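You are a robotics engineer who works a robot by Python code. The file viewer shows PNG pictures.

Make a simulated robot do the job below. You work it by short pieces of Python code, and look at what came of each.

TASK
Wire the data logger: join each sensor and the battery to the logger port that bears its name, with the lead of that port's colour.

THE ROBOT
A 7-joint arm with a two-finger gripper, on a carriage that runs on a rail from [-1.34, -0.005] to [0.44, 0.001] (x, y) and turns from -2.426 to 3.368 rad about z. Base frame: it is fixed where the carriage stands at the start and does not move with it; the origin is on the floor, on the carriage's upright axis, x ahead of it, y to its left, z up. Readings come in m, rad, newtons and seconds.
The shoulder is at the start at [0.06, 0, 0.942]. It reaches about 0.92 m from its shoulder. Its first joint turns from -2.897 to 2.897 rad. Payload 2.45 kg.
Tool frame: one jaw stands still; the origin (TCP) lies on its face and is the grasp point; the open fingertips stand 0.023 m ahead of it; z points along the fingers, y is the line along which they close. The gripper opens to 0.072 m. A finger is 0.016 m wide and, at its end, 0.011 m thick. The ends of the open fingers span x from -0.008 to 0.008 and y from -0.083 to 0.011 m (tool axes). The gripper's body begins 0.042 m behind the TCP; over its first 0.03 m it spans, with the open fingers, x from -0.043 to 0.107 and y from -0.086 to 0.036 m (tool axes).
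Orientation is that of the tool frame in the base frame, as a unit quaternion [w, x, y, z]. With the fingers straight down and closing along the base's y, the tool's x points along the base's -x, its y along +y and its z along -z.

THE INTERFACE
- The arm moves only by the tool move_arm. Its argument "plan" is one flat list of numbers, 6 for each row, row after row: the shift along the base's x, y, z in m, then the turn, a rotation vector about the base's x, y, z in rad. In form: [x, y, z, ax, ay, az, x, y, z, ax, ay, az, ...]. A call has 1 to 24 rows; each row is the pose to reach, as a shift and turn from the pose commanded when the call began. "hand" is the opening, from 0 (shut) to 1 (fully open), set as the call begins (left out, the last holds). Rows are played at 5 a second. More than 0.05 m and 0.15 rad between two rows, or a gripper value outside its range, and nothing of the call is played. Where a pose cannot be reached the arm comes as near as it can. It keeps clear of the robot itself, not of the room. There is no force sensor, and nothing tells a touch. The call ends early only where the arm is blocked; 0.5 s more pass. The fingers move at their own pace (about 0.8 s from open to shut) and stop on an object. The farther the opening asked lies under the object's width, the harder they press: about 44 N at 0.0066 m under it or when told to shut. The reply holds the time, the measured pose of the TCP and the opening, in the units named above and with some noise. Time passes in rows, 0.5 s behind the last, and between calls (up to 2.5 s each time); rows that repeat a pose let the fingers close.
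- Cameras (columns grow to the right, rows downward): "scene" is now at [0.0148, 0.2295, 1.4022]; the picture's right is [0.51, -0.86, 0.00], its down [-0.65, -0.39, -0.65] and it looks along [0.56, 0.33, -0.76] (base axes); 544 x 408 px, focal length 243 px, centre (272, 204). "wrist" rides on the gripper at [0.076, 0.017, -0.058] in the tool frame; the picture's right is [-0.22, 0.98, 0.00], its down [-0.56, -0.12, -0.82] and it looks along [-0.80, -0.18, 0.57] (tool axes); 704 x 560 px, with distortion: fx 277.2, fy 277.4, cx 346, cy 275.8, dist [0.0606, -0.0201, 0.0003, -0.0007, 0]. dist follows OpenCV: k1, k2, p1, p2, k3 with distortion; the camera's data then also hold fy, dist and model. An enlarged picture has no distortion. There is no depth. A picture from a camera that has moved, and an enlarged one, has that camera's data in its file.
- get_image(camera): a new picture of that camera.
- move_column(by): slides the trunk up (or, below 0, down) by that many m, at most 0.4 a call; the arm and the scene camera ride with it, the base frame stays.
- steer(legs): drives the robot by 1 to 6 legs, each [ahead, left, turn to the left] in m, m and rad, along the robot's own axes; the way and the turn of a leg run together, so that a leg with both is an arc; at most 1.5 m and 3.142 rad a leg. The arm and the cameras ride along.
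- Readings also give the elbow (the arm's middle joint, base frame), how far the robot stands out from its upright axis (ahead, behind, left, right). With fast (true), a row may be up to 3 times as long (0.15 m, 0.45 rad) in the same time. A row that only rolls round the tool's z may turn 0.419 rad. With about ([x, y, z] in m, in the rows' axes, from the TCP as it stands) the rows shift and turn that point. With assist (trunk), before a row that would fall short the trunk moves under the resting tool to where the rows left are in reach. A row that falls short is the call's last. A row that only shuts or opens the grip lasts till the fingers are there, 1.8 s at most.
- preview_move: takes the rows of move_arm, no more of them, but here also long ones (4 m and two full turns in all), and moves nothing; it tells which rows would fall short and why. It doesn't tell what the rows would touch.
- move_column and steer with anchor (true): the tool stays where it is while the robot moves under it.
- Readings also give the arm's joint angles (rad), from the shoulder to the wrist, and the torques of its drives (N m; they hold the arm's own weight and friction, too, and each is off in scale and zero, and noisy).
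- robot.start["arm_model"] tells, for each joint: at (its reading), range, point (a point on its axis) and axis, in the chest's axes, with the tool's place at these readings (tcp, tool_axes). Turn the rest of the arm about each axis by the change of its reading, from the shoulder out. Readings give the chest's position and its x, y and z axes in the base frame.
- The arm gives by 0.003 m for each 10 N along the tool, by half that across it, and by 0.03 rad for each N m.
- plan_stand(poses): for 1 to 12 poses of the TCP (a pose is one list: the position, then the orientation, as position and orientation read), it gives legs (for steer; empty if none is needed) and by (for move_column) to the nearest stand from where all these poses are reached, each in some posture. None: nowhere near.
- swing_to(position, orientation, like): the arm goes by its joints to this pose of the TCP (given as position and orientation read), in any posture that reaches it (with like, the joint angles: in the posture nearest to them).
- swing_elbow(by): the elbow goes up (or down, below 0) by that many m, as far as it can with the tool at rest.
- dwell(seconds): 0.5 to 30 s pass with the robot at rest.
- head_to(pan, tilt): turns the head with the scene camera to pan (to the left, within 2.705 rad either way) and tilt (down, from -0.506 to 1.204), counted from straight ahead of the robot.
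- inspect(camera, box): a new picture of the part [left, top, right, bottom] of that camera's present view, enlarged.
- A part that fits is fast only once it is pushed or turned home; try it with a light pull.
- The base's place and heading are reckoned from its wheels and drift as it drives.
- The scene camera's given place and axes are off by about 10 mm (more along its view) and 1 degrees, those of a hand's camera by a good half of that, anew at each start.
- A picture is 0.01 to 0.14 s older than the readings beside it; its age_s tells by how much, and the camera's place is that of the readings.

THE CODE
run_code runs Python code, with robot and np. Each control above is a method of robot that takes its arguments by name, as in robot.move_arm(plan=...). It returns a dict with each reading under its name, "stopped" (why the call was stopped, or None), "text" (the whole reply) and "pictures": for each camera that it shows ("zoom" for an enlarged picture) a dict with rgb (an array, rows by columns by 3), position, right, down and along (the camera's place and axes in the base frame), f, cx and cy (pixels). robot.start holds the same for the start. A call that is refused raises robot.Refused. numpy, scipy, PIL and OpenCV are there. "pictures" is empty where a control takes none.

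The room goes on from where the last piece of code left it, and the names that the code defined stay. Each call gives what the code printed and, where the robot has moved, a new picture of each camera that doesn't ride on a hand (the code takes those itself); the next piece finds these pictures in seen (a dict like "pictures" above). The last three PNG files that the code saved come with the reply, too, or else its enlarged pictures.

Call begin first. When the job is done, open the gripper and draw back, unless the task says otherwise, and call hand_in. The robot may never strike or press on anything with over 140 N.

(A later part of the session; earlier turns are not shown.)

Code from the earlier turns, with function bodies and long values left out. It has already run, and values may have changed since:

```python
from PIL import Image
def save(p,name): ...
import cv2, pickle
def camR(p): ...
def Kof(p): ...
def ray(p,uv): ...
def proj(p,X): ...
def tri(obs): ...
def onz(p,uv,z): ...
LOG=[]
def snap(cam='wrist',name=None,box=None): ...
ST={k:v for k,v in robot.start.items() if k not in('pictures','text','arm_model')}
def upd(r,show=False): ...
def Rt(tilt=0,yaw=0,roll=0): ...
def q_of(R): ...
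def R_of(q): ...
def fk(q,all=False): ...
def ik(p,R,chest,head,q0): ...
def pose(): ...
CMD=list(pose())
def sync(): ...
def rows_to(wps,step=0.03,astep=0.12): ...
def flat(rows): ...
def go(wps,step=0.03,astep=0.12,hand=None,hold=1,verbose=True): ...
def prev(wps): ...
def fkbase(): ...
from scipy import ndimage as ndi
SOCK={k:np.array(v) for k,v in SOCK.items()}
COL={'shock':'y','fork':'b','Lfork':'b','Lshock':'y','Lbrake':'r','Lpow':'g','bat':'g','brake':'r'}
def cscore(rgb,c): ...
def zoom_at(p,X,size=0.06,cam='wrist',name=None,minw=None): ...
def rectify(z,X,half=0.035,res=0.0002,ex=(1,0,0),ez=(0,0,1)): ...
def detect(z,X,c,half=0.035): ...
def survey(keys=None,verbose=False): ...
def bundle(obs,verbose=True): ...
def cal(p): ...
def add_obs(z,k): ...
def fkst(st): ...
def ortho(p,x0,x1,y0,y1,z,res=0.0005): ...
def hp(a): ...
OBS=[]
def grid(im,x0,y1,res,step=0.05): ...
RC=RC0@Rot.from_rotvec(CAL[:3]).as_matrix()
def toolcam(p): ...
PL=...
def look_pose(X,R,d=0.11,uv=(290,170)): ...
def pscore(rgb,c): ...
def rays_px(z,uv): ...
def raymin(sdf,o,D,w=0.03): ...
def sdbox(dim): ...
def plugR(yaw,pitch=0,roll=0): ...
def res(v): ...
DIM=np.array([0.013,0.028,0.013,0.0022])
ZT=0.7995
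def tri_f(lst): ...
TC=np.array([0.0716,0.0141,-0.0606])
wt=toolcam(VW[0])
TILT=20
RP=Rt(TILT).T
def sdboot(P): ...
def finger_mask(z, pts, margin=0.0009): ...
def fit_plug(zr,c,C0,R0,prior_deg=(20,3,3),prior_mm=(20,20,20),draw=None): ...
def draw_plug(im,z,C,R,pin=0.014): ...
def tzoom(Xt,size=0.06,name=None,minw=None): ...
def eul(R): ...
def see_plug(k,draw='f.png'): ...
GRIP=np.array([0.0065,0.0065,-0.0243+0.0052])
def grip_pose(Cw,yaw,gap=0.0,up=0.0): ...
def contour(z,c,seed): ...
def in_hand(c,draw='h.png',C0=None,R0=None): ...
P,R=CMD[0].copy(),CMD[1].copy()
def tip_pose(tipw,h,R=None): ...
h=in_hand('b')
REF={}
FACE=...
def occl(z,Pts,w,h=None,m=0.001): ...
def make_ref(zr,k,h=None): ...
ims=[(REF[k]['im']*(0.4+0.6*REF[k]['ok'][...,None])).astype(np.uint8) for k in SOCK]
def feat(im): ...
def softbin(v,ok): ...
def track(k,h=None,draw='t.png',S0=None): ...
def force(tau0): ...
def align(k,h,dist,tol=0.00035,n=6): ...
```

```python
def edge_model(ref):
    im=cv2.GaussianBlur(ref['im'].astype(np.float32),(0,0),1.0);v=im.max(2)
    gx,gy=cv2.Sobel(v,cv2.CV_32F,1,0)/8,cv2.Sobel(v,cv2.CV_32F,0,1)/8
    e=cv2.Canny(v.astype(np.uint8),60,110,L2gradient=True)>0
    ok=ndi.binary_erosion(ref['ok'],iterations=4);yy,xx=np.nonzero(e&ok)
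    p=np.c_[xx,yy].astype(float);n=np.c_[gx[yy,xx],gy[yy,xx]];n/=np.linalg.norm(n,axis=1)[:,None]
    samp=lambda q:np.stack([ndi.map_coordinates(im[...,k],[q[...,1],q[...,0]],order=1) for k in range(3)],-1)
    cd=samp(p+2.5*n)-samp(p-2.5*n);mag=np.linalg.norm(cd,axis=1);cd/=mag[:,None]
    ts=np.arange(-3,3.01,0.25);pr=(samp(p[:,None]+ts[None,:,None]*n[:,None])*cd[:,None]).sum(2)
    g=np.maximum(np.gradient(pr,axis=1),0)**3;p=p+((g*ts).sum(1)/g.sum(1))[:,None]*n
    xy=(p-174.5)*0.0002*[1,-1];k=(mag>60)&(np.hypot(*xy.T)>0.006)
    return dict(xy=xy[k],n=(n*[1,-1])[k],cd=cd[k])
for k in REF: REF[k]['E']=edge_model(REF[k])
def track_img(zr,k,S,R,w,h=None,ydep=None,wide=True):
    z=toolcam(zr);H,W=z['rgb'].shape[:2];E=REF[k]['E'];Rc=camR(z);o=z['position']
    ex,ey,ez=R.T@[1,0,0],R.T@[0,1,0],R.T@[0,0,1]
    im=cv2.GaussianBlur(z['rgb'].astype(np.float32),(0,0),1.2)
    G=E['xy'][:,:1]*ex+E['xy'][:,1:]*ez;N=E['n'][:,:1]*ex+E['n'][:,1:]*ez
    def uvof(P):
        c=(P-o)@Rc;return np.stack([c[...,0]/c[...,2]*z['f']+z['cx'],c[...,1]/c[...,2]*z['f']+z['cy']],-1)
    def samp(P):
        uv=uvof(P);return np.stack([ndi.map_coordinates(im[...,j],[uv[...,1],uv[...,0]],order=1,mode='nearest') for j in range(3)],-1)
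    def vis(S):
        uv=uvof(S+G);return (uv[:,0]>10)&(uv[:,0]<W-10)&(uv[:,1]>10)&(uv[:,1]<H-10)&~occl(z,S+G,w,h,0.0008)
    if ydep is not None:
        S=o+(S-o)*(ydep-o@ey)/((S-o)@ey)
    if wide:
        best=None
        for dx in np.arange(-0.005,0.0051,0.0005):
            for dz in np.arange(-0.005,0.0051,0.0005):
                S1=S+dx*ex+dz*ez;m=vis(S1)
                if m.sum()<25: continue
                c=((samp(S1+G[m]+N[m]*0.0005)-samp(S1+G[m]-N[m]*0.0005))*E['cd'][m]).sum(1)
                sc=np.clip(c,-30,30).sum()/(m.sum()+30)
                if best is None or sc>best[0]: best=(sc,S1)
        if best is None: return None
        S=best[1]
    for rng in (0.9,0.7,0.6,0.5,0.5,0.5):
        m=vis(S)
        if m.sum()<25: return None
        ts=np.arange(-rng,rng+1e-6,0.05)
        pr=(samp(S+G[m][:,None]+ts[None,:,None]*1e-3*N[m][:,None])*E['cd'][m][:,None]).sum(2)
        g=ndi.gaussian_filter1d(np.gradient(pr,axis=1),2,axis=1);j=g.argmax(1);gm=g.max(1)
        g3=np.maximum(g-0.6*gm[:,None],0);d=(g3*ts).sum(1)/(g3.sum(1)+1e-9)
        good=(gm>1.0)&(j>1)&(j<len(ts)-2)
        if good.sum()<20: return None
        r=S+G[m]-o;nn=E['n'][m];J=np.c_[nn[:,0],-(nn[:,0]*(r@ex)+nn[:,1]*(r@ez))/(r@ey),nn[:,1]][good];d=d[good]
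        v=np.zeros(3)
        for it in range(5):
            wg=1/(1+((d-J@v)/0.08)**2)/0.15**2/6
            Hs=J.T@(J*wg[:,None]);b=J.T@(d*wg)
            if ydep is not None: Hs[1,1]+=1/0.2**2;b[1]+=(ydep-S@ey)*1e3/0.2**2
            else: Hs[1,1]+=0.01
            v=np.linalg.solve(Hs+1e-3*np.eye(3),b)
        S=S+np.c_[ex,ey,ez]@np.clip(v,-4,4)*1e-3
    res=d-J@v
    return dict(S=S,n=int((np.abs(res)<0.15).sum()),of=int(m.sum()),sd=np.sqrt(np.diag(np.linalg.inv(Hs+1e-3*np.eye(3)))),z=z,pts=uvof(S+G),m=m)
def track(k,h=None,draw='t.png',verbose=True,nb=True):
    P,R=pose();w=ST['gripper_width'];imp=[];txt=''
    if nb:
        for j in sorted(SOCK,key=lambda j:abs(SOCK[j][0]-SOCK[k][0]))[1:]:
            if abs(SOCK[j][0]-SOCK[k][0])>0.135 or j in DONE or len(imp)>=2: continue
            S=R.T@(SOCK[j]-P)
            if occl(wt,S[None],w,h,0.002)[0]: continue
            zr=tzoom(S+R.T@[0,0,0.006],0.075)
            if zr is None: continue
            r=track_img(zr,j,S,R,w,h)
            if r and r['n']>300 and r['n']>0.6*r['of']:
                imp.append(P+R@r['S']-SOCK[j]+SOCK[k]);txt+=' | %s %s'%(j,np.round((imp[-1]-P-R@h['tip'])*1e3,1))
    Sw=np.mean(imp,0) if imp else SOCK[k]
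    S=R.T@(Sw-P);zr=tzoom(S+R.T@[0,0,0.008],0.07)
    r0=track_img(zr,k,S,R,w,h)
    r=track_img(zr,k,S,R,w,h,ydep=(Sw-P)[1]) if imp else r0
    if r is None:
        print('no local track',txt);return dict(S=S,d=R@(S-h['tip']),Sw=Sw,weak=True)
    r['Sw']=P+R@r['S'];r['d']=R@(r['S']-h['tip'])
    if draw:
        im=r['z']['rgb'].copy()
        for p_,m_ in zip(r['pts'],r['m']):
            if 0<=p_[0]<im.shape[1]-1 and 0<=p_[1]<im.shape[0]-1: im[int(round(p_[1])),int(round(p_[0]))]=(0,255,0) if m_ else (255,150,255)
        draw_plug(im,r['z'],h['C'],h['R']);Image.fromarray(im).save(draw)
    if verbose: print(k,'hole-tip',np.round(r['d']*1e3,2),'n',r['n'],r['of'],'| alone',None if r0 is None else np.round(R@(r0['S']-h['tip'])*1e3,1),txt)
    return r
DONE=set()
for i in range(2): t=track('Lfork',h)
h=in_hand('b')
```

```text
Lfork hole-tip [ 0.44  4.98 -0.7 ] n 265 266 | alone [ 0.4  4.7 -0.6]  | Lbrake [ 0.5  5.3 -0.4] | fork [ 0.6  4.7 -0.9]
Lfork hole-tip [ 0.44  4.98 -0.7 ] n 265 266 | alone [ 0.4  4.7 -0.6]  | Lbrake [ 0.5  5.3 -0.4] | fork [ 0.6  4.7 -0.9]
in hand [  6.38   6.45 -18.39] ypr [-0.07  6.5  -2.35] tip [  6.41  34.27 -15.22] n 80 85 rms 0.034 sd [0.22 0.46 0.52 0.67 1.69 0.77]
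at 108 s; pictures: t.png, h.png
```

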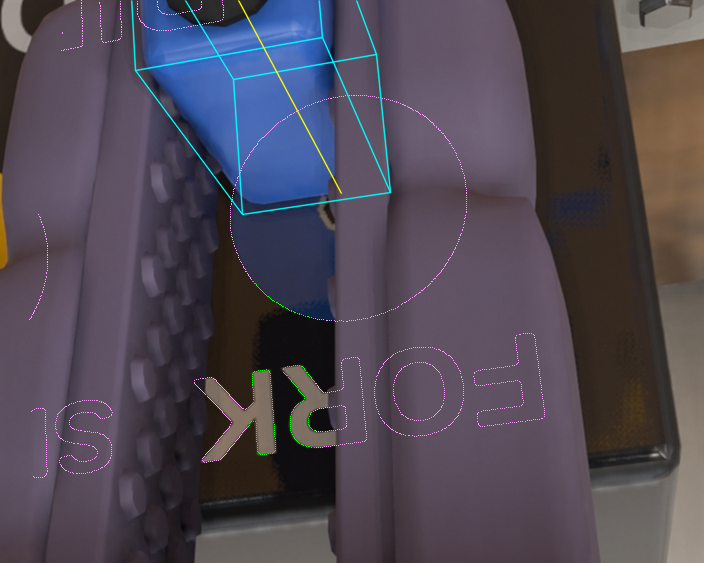

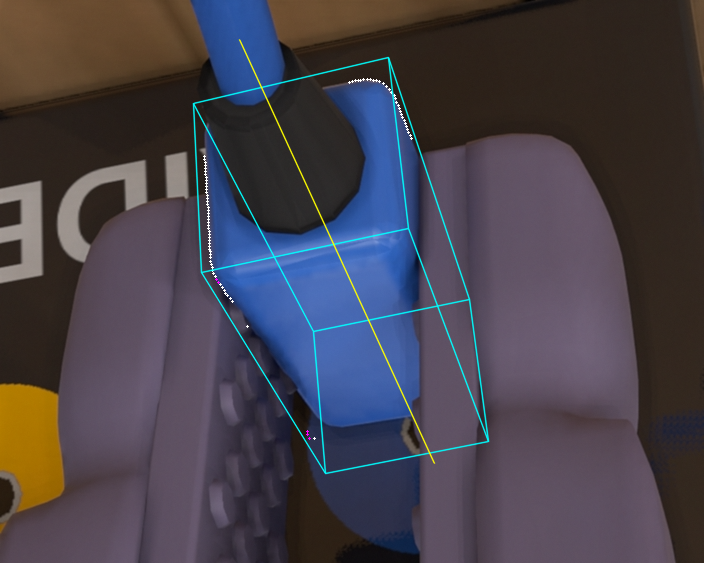

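```python
def hand_ref(zr,c,draw='h.png'):
    C0=RP@GRIP
    f=fit_plug(zr,c,C0,RP,prior_deg=(1,15,1),prior_mm=(1,10,10),draw=draw);f['tip']=f['C']+f['R']@[0,0.028,0]
    z=toolcam(zr);pts,out,nr=contour(z,c,proj(z,C0)[0]);D=rays_px(z,pts)
    e=raymin(sdbox(DIM),f['R'].T@(z['position']-f['C']),D@f['R']);k=(np.abs(e)<0.00012)&~finger_mask(z,pts)
    f.update(pts=pts[k],nr=nr[k],zr=zr,c=c,e0=e[k])
    print('in hand',np.round(RP.T@f['C']*1e3,2),'ypr',np.round(eul(RP.T@f['R']),2),'tip',np.round(RP.T@f['tip']*1e3,2),'n',f['n'],f['of'],'rms %.3f'%f['rms'],'sd',np.round(f['sd'],2))
    return f
def in_hand(c,draw='h.png'): return hand_ref(tzoom(RP@GRIP,0.05),c,draw)
def slip(h,draw='s.png'):
    zr=tzoom(RP@GRIP,0.05);z=toolcam(zr);out=[]
    a=cv2.GaussianBlur(h['zr']['rgb'],(0,0),1.5);b=cv2.GaussianBlur(zr['rgb'],(0,0),1.5)
    # rear: edge between boot and body; front: far top edge
    for nm,Pm,hw,hh in [('rear',[0,-0.014,0.003],60,28),('front',[0.002,0.012,0.0065],22,16)]:
        u,v=np.int32(proj(z,h['C']+h['R']@Pm)[0])
        if nm=='front': v+=6
        T=a[v-hh:v+hh,u-hw:u+hw].max(2);I=b[v-hh-40:v+hh+40,u-hw-(20 if nm=='rear' else 0):u+hw+(20 if nm=='rear' else 0)].max(2)
        m=cv2.matchTemplate(I,T,cv2.TM_CCOEFF_NORMED);j=np.unravel_index(m.argmax(),m.shape)
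        out.append('%s du %d dv %d (%.2f)'%(nm,j[1]-(20 if nm=='rear' else 0),j[0]-40,m.max()))
    if draw:
        im=zr['rgb'].copy()
        for p_ in h['pts']: cv2.circle(im,(int(round(p_[0])),int(round(p_[1]))),1,(255,255,255),-1)
        Image.fromarray(im).save(draw)
    return '; '.join(out)
bx=LOG[-1]['box'];ids=[p['id'] for p in LOG if p['box']==bx];print(ids)
h=hand_ref(LOG[ids[1]],'b');print(slip(h))
t=align('Lfork',h,0.003,tol=0.0004,n=5)
```

```text
[178, 179, 202]
in hand [  6.72   7.5  -20.2 ] ypr [-0.44 -0.36  0.05] tip [  6.94  35.5  -20.38] n 128 133 rms 0.032 sd [0.11 0.36 0.2  0.17 0.34 0.39]
rear du 0 dv 0 (1.00); front du 0 dv 0 (1.00)
Lfork hole-tip [ 0.44  4.98 -0.7 ] n 265 266 | alone [ 0.4  4.7 -0.6]  | Lbrake [ 0.5  5.3 -0.4] | fork [ 0.6  4.7 -0.9]
Lfork hole-tip [0.32 2.68 0.35] n 257 258 | alone [0.3 2.4 0.4]  | Lbrake [0.4 3.  0.6] | fork [0.5 2.4 0.1]
at 109 s; pictures: scene, h.png, s.png, t.png
```

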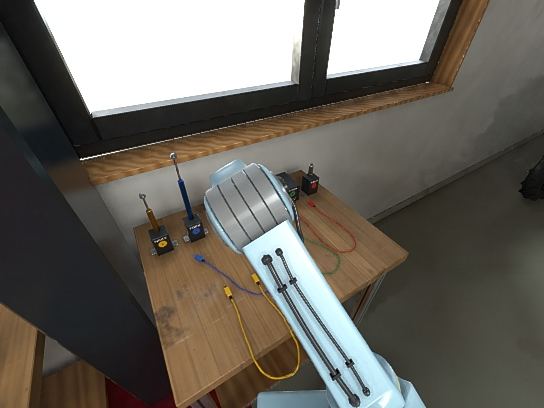

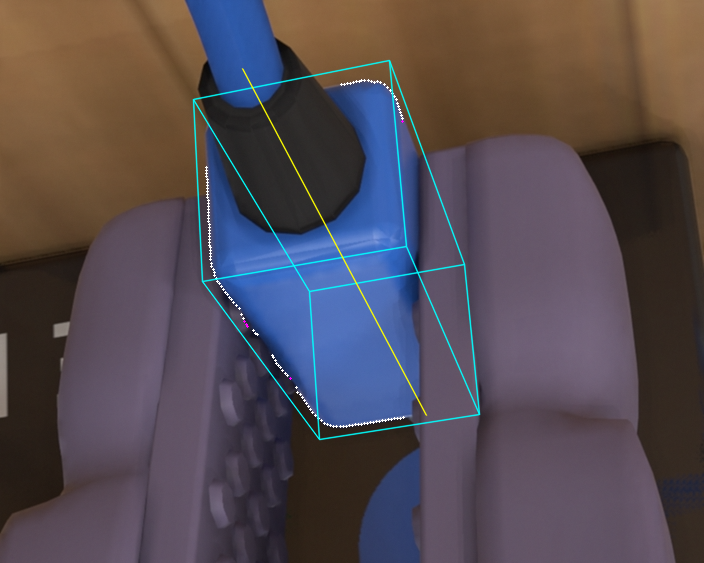

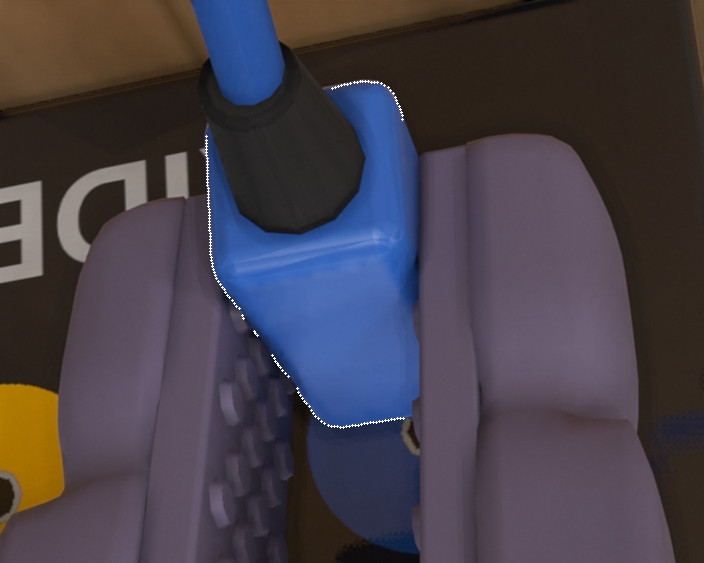

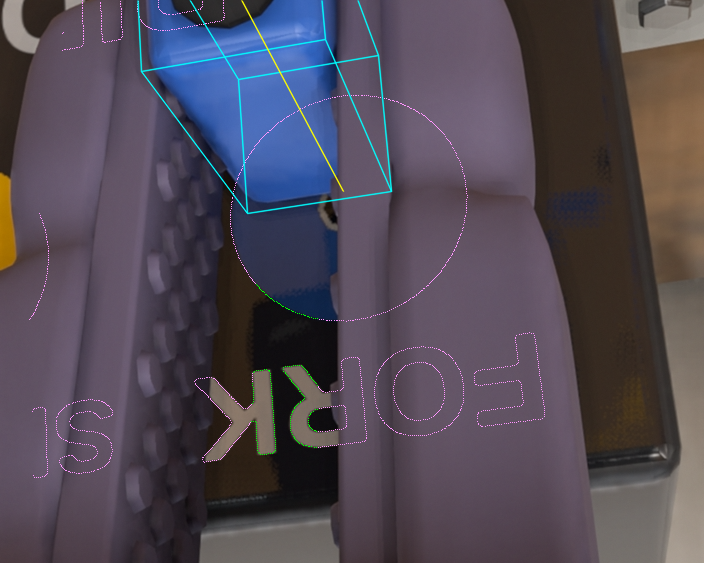

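```python
tau0=np.array(ST['joint torques'])
def step(k,h,d,nb=True):
    go([(CMD[0]+d,CMD[1])],step=0.002,hold=1,verbose=False)
    t=track(k,h,verbose=False,nb=nb)
    print('cmd',CMD[0],'hole-tip',np.round(t['d']*1e3,2),'n',t.get('n'),'F',np.round(force(tau0),1),'err',np.round((pose()[0]-CMD[0])*1e3,1),slip(h))
    return t
t=step('Lfork',h,np.array([0.0002,0.002,0.0002]))
for i in range(3):
    t=step('Lfork',h,np.array([0,0.002,0]))
```

```text
cmd [0.4852 0.6863 0.8661] hole-tip [-0.36  1.23 -0.94] n 260 F [-0.1 -0.6 -0.3] err [-0.6  0.2 -0.5] rear du -1 dv 0 (1.00); front du 0 dv -1 (1.00)
cmd [0.4852 0.6883 0.8661] hole-tip [-0.48 -0.88 -0.86] n 242 F [ 0.   0.2 -0.5] err [-0.1 -0.1  0.3] rear du -1 dv 0 (1.00); front du 0 dv 0 (0.99)
cmd [0.4852 0.6903 0.8661] hole-tip [ 0.04 -2.68 -0.32] n 232 F [0.8 0.6 1.3] err [-0.2 -0.7 -0.7] rear du -1 dv 0 (1.00); front du 0 dv -1 (0.99)
cmd [0.4852 0.6923 0.8661] hole-tip [ 0.03 -4.17 -0.28] n 231 F [0.9 1.8 1.5] err [ 0.8 -0.9  0.1] rear du -1 dv 0 (1.00); front du 0 dv -1 (0.99)
at 111 s; pictures: scene, t.png, s.png
```

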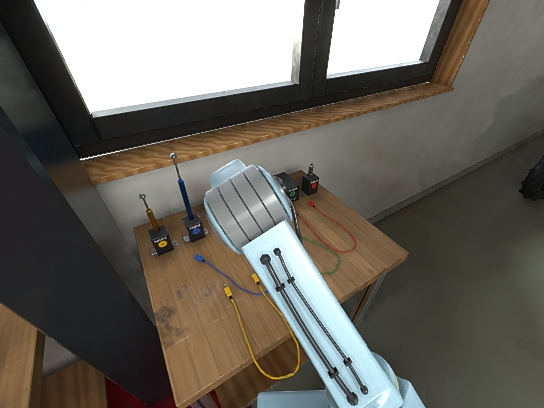

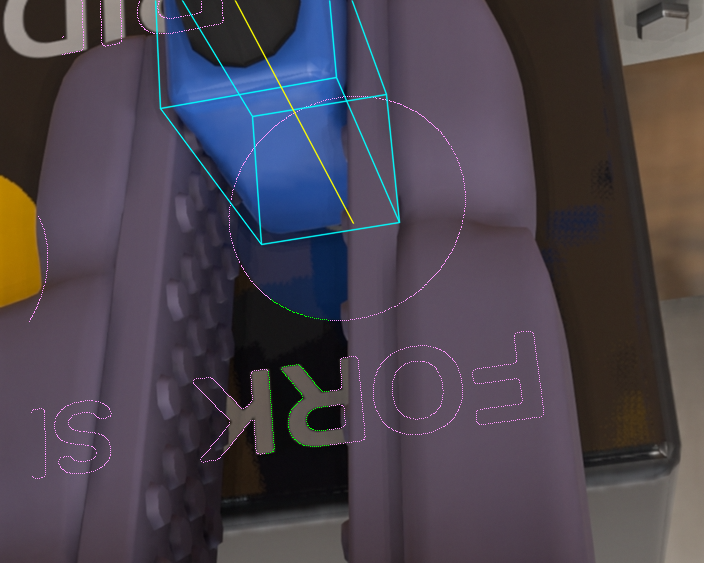

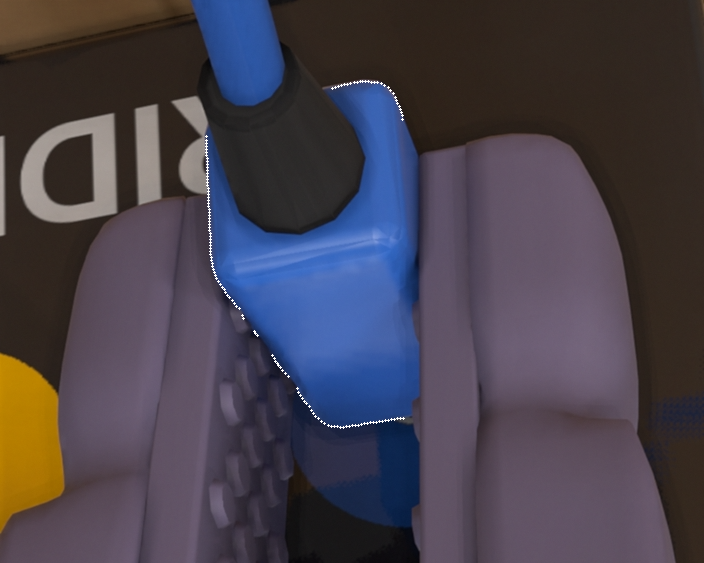

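```python
for i in range(5):
    t=step('Lfork',h,np.array([0,0.002,0]))
    if force(tau0)[1]>20: break
```

```text
cmd [0.4852 0.6943 0.8661] hole-tip [ 0.03 -5.77 -0.3 ] n 215 F [0.5 2.9 0.5] err [ 0.7 -1.1 -0.6] rear du -1 dv 0 (1.00); front du 0 dv -1 (0.98)
cmd [0.4852 0.6963 0.8661] hole-tip [ 0.05 -7.62 -0.29] n 197 F [1.3 4.3 0.5] err [ 0.9 -0.6 -1.6] rear du -1 dv 0 (1.00); front du 0 dv -1 (0.98)
cmd [0.4852 0.6983 0.8661] hole-tip [-0.   -8.76 -0.26] n 202 F [0.7 6.3 0.9] err [-0.3 -2.3  0.3] rear du -1 dv 0 (1.00); front du 0 dv -1 (0.98)
cmd [0.4852 0.7003 0.8661] hole-tip [ 0.09 -9.46 -0.35] n 217 F [1.1 8.8 1.3] err [-0.7 -2.7 -1.1] rear du -1 dv 0 (1.00); front du 0 dv -1 (0.96)
cmd [0.4852 0.7023 0.8661] hole-tip [  0.07 -12.46  -0.39] n 221 F [0.3 6.5 1.7] err [-0.5 -3.  -0. ] rear du -1 dv 0 (1.00); front du 0 dv -1 (0.98)
at 114 s; pictures: scene, t.png, s.png
```

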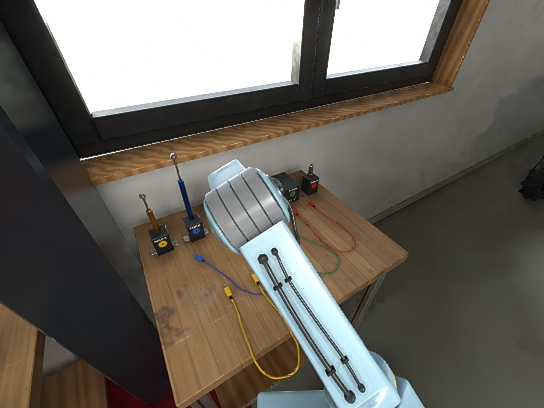

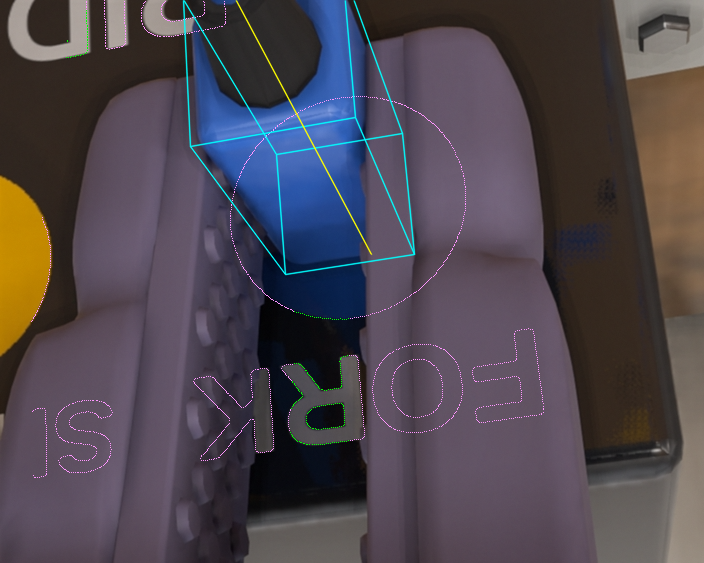

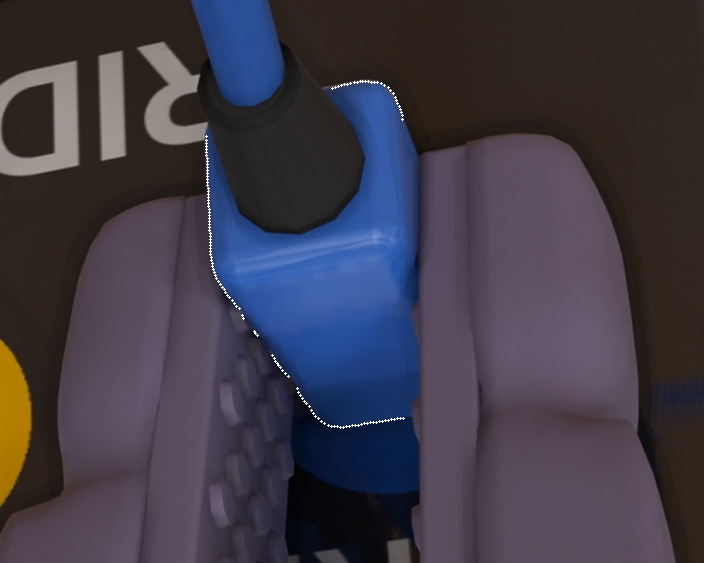

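```python
for i in range(4):
    t=step('Lfork',h,np.array([0,0.0015,0]))
    if force(tau0)[1]>15: break
```

```text
cmd [0.4852 0.7038 0.8661] hole-tip [  0.07 -13.27  -0.4 ] n 213 F [1.6 6.5 1.7] err [ 0.3 -3.7 -0.3] rear du -1 dv 0 (1.00); front du 0 dv -1 (0.98)
cmd [0.4852 0.7053 0.8661] hole-tip [  0.02 -13.54  -0.27] n 211 F [ 1.4 11.8  1.4] err [ 0.2 -5.  -0.2] rear du -1 dv 0 (1.00); front du 0 dv -1 (0.97)
cmd [0.4852 0.7068 0.8661] hole-tip [  0.14 -13.27  -0.36] n 213 F [ 1.9 19.   1.4] err [ 0.3 -6.4 -0.1] rear du -1 dv 0 (1.00); front du 0 dv -1 (0.97)
at 116 s; pictures: scene, t.png, s.png
```

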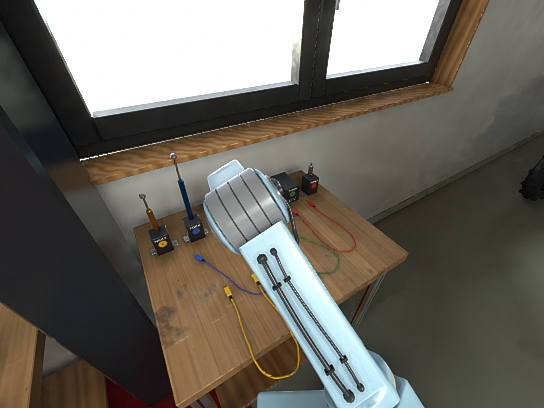

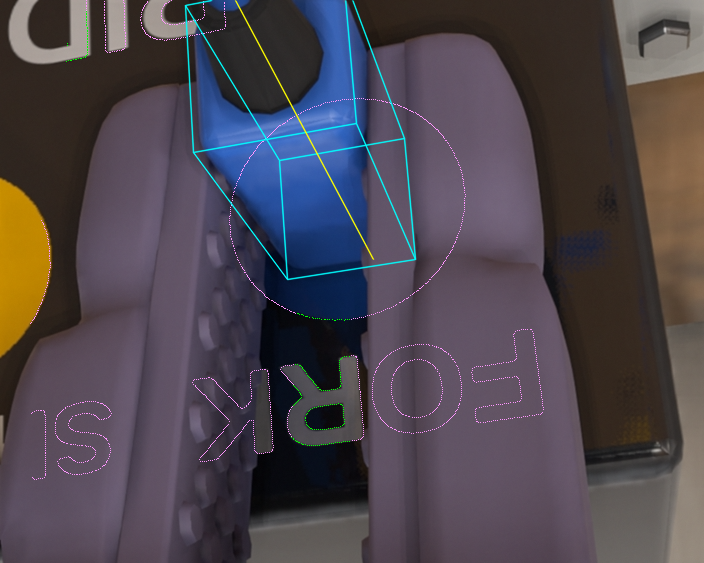

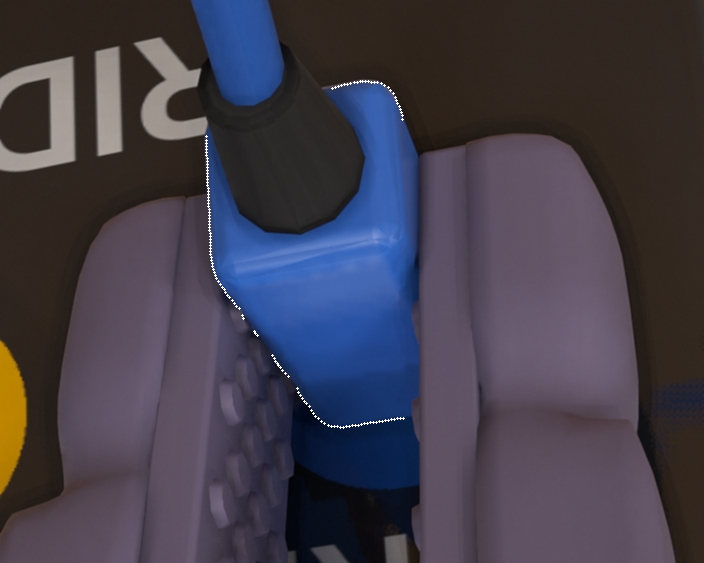

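```python
t=step('Lfork',h,np.array([0,-0.004,0]))
t=step('Lfork',h,np.array([0,-0.0012,0]))
t=step('Lfork',h,np.array([0,-0.0008,0]))
```

```text
cmd [0.4852 0.7028 0.8661] hole-tip [  0.07 -13.42  -0.37] n 212 F [1.7 8.7 1.2] err [ 0.3 -2.6 -0.3] rear du -1 dv 0 (1.00); front du 0 dv -1 (0.97)
cmd [0.4852 0.7016 0.8661] hole-tip [  0.09 -13.41  -0.41] n 213 F [0.9 6.6 1.1] err [ 0.3 -1.4 -0.4] rear du -1 dv 0 (1.00); front du 0 dv -1 (0.98)
cmd [0.4852 0.7008 0.8661] hole-tip [ -0.02 -13.68  -0.24] n 213 F [1.1 3.  1.5] err [ 0.3 -0.7 -0.4] rear du -1 dv 0 (1.00); front du 0 dv -1 (0.97)
at 117 s; pictures: scene, t.png, s.png
```

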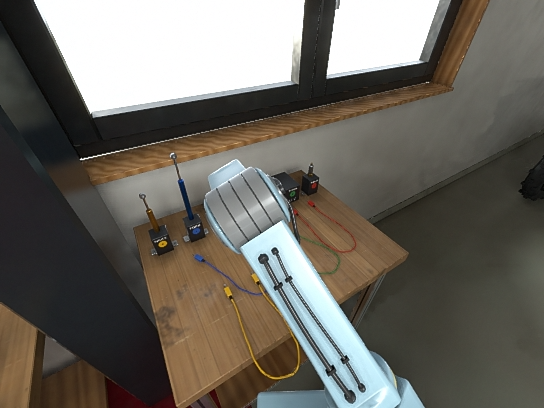

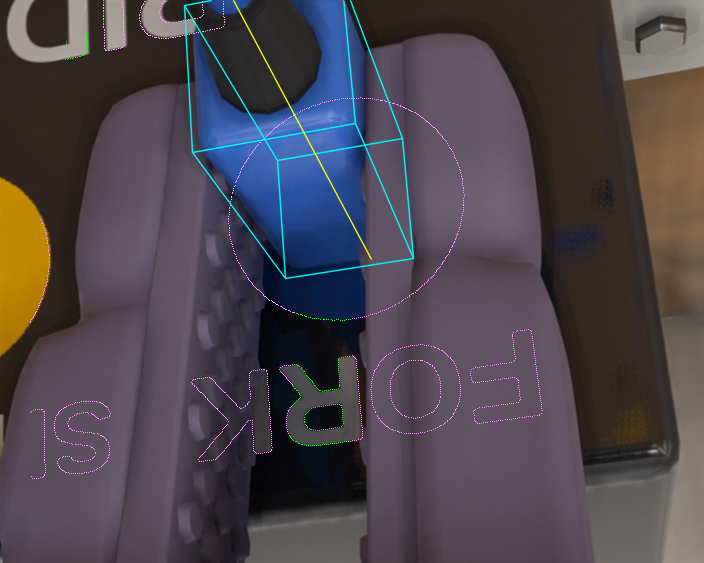

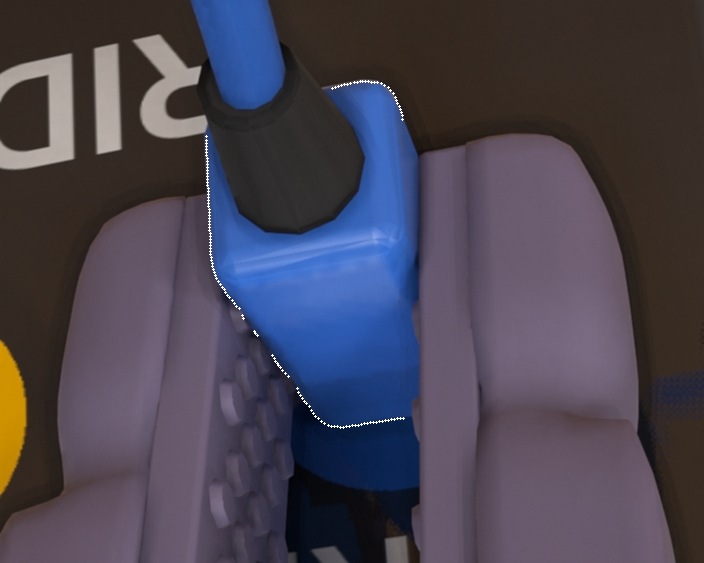

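```python
t=step('Lfork',h,np.array([0,-0.001,0]))
t=step('Lfork',h,np.array([0,-0.001,0]))
t=step('Lfork',h,np.array([0,0.003,0]))
t=step('Lfork',h,np.array([0,-0.0012,0]))
def release():
    go([(CMD[0],CMD[1])],hand=0.29,hold=3,verbose=False)
    R=CMD[1].copy();side=R[:,1]*0.0035
    P=CMD[0]+side
    go([(P,R)],step=0.002,verbose=False)
    go([(P-R[:,2]*0.03,R)],step=0.008,verbose=False)
    go([(CMD[0]+[0,-0.03,0.01],R)],step=0.015)
release();DONE.add('Lfork')
w=snap('wrist','w.png');z=zoom_at(cal(w),SOCK['Lfork']+[0,-0.015,0],0.08,name='z1.png')
```

```text
cmd [0.4852 0.6998 0.8661] hole-tip [  0.04 -13.46  -0.4 ] n 213 F [ 0.6 -4.8  2. ] err [ 0.3  0.2 -0.6] rear du -1 dv 0 (1.00); front du 0 dv -1 (0.98)
cmd [0.4852 0.6988 0.8661] hole-tip [  0.07 -13.48  -0.37] n 215 F [-0.5 -6.8  1.7] err [ 0.3  1.2 -0.7] rear du -1 dv 0 (1.00); front du 0 dv -1 (0.98)
cmd [0.4852 0.7018 0.8661] hole-tip [  0.06 -13.41  -0.35] n 214 F [1.2 1.8 1.1] err [ 0.3 -1.7 -0.5] rear du -1 dv 0 (1.00); front du 0 dv -1 (0.98)
cmd [0.4852 0.7006 0.8661] hole-tip [  0.01 -13.46  -0.38] n 214 F [ 0.3 -0.2  1.1] err [ 0.3 -0.5 -0.5] rear du -1 dv 0 (1.00); front du 0 dv -1 (0.98)
at [0.483  0.6606 0.9033] err mm [ 1.3  0.3 -1. ] rot deg [0.04 0.   0.  ] w 0.0209 q [-0.841, 0.688, -0.546, 1.625, 0.442, 0.735, -0.71]
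at 124 s; pictures: scene, s.png, w.png, z1.png
```

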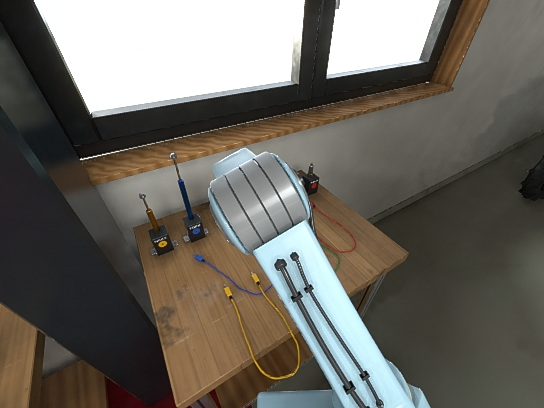

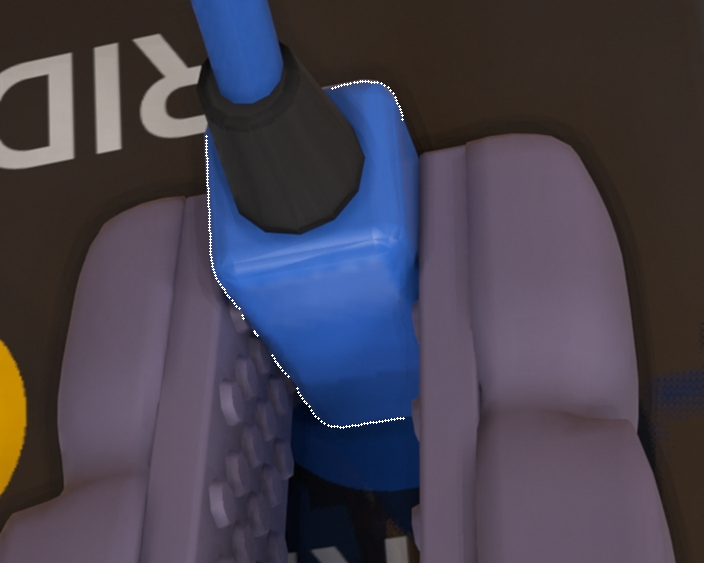

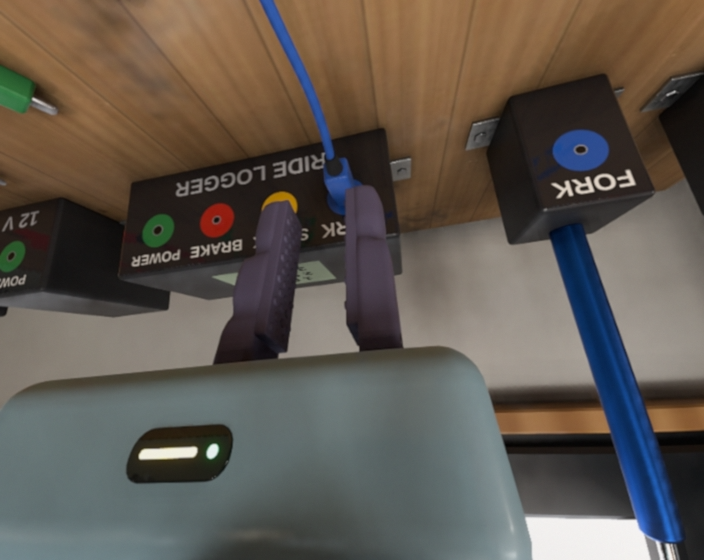

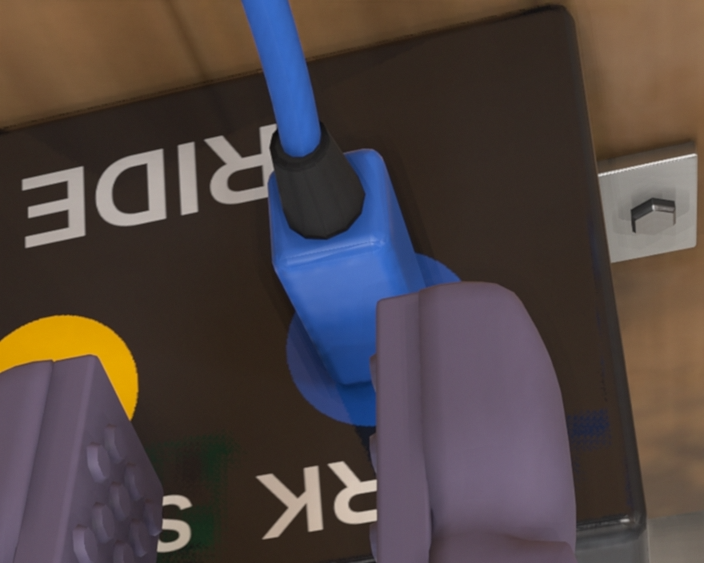

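```python
print('rod base',onz(cal(w),(568,226),0.8745),onz(cal(w),(550,234),0.8745),onz(cal(w),(586,228),0.8745),'box back corners',onz(cal(w),(510,243),0.8745),onz(cal(w),(541,208),0.8745))
def hover(k,dyaw=0,up=0.04,hand=0.40):
    x,y,yaw=PL[k]
    P,R=grip_pose([x,y,ZT+0.0075],yaw+dyaw,gap=0.008,up=up)
    zs=max(CMD[0][2],0.905)
    go([([CMD[0][0],min(CMD[0][1],0.66),zs],CMD[1]),([P[0],min(P[1],0.66),zs],R),(P,R)],hand=hand,step=0.025);upd(robot.dwell(seconds=0.5))
    f=see_plug(k);snap('wrist','w.png');return f
f=hover('b1')
```

```text
rod base [0.3667 0.7482 0.8745] [0.3714 0.7581 0.8745] [0.3533 0.7567 0.8745] box back corners [0.3913 0.7647 0.8745] [0.3937 0.7155 0.8745]
at [0.3277 0.6385 0.8673] err mm [ 0.1 -0.5  1.2] rot deg [ 0.03 -0.07 -0.13] w 0.0287 q [-0.972, 0.698, -0.37, 1.674, 0.473, 0.625, -0.895]
b1 world(cmd) [0.3432 0.6454 0.8052] ypr [27.3 -0.  -0.2] n 243 243 rms 0.029 sd [0.08 0.2  0.22 0.16 0.42 0.38]
at 127 s; pictures: scene, f.png, w.png
```

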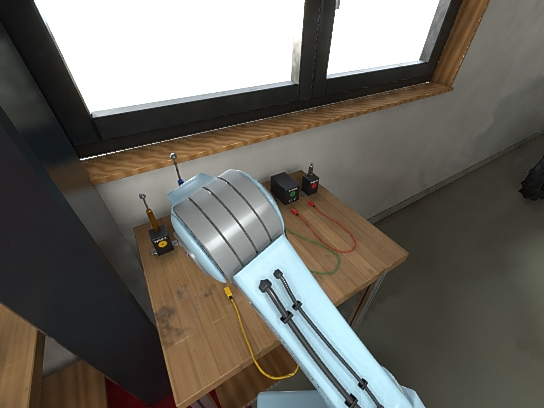

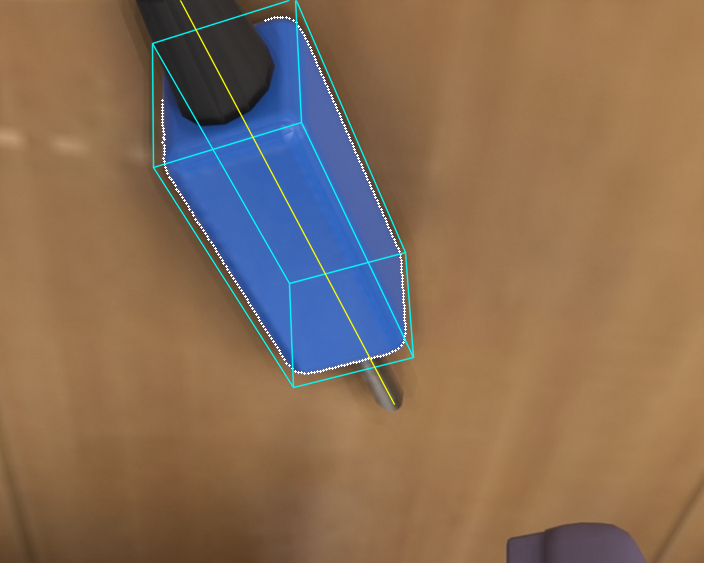

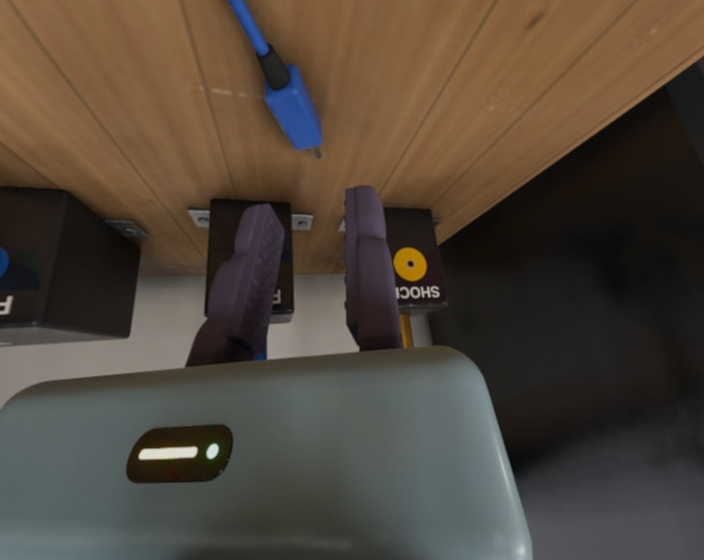

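```python
def grab(k,f,dyaw=0,hand=0.38):
    yaw=f['yaw']+dyaw
    P,R=grip_pose(f['Cw'],yaw,gap=0.006,up=0.009)
    go([(P+[0,0,0.02],R),(P,R)],step=0.012,hand=hand,hold=2,verbose=False)
    f2=see_plug(k)
    if f2['n']<0.75*f2['of'] or np.linalg.norm(f2['Cw']-f['Cw'])>0.005: print('doubtful fit');return None
    P,R=grip_pose(f2['Cw'],yaw,gap=0.0025);P2,_=grip_pose(f2['Cw'],yaw,gap=0.0006)
    go([(P,R),(P2,R)],step=0.004,verbose=False)
    f3=see_plug(k);c=RP.T@f3['C'];print('before closing',np.round(c*1e3,1))
    if f3['n']>0.75*f3['of'] and np.abs(c-GRIP-[0.0006,0,0]).max()>0.0015 and np.abs(c-GRIP).max()<0.004:
        P2,_=grip_pose(f3['Cw'],yaw,gap=0.0006);go([(P2,R)],step=0.004,verbose=False)
        f3=see_plug(k);c=RP.T@f3['C'];print('before closing',np.round(c*1e3,1))
    go([(P2,R)],hand=0.24,hold=1,verbose=False)
    go([(P2,R)],hand=0.0,hold=4)
    go([(P2+[0,-0.003,0.012],R),(P2+[0,-0.008,0.04],R)],step=0.012,hold=2,verbose=False)
    return in_hand(k[0])
h=grab('b1',f)
```

```text
b1 world(cmd) [0.3431 0.645  0.8065] ypr [26.7 -0.4 -1.1] n 142 158 rms 0.040 sd [0.1  0.3  0.21 0.23 0.39 0.65]
b1 world(cmd) [0.3436 0.6454 0.8069] ypr [26.6 -0.5 -1.4] n 98 110 rms 0.038 sd [0.09 0.34 0.2  0.23 0.41 0.67]
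before closing [  7.8   6.6 -18.8]
at [0.3401 0.636  0.8248] err mm [ 0.4  0.1 -0.8] rot deg [ 0.05 -0.04 -0.09] w 0.0117 q [-0.88, 0.744, -0.264, 1.716, 0.545, 0.513, -0.988]
in hand [  6.8    7.02 -19.19] ypr [ 0.06  0.74 -0.14] tip [  6.77  35.01 -18.83] n 111 124 rms 0.034 sd [0.08 0.3  0.17 0.19 0.35 0.44]
at 133 s; pictures: scene, f.png, h.png
```

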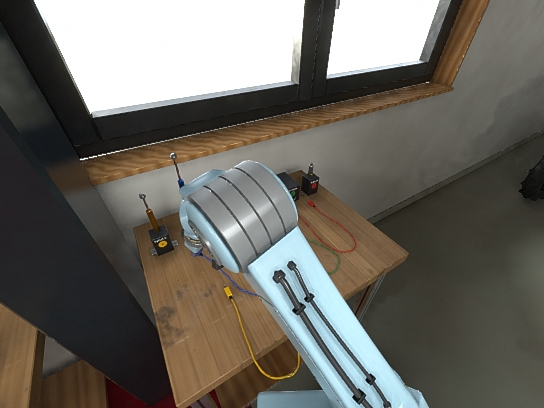

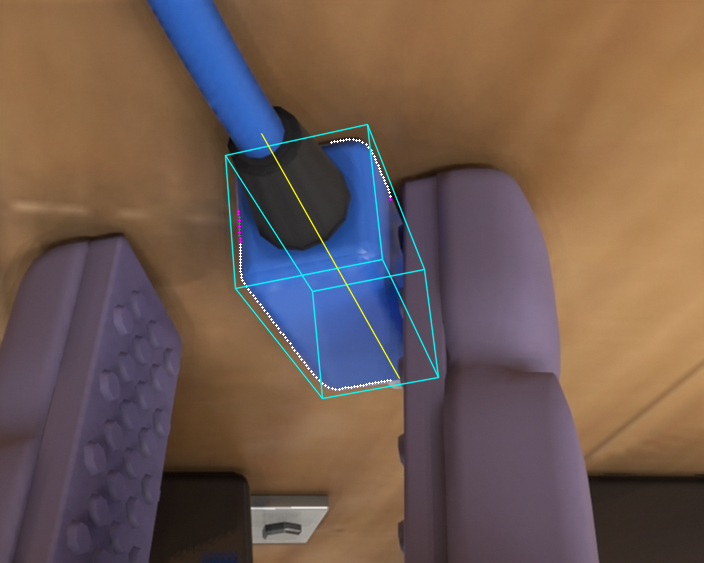

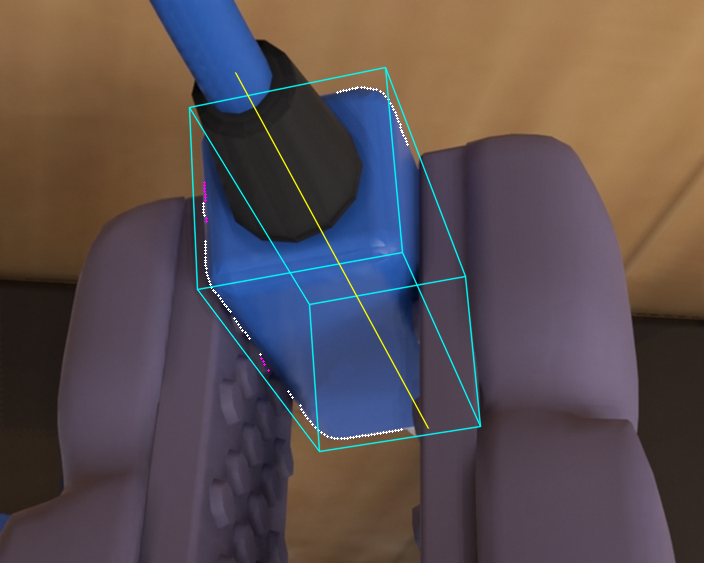

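```python
def approach(k,h,via=None,roll=0):
    e=eul(RP.T@h['R']);R=Rt(TILT-np.clip(e[1],-4,4),0.2,roll)
    wps=list(via or [])+[tip_pose(SOCK[k]+[0.0025,-0.035,0.001],h,R)]
    go(wps,step=0.015,hold=2);print(slip(h))
    t=track(k,h)
    e=t['d']-[0,0.010,0]
    if np.abs(t['d']-[0,0.035,0]).max()>0.008: print('unexpected offset');return t
    go([(CMD[0]+e,R)],step=0.008,hold=2,verbose=False)
    return align(k,h,0.003,tol=0.0005,n=5)
t=approach('fork',h);w=snap('wrist','w.png')
```

```text
at [0.3634 0.652  0.8624] err mm [ 1.8 -0.4 -2.7] rot deg [0.19 0.21 0.  ] w 0.0117 q [-1.089, 0.768, -0.597, 1.644, 0.508, 0.661, -0.52]
rear du -1 dv 0 (1.00); front du 0 dv 1 (0.99)
fork hole-tip [-1.51 34.46  0.02] n 136 136 | alone [-1.5 34.5  0. ]  | shock [-1.1 34.5 -0.3]
fork hole-tip [ 0.68  9.74 -0.71] n 281 281 | alone [ 0.8 10.1 -0.8]  | shock [ 1.1  9.7 -0.7]
fork hole-tip [0.07 3.2  0.2 ] n 275 275 | alone [0.1 3.5 0.1]  | shock [0.5 3.2 0.2]
at 137 s; pictures: scene, s.png, t.png, w.png
```

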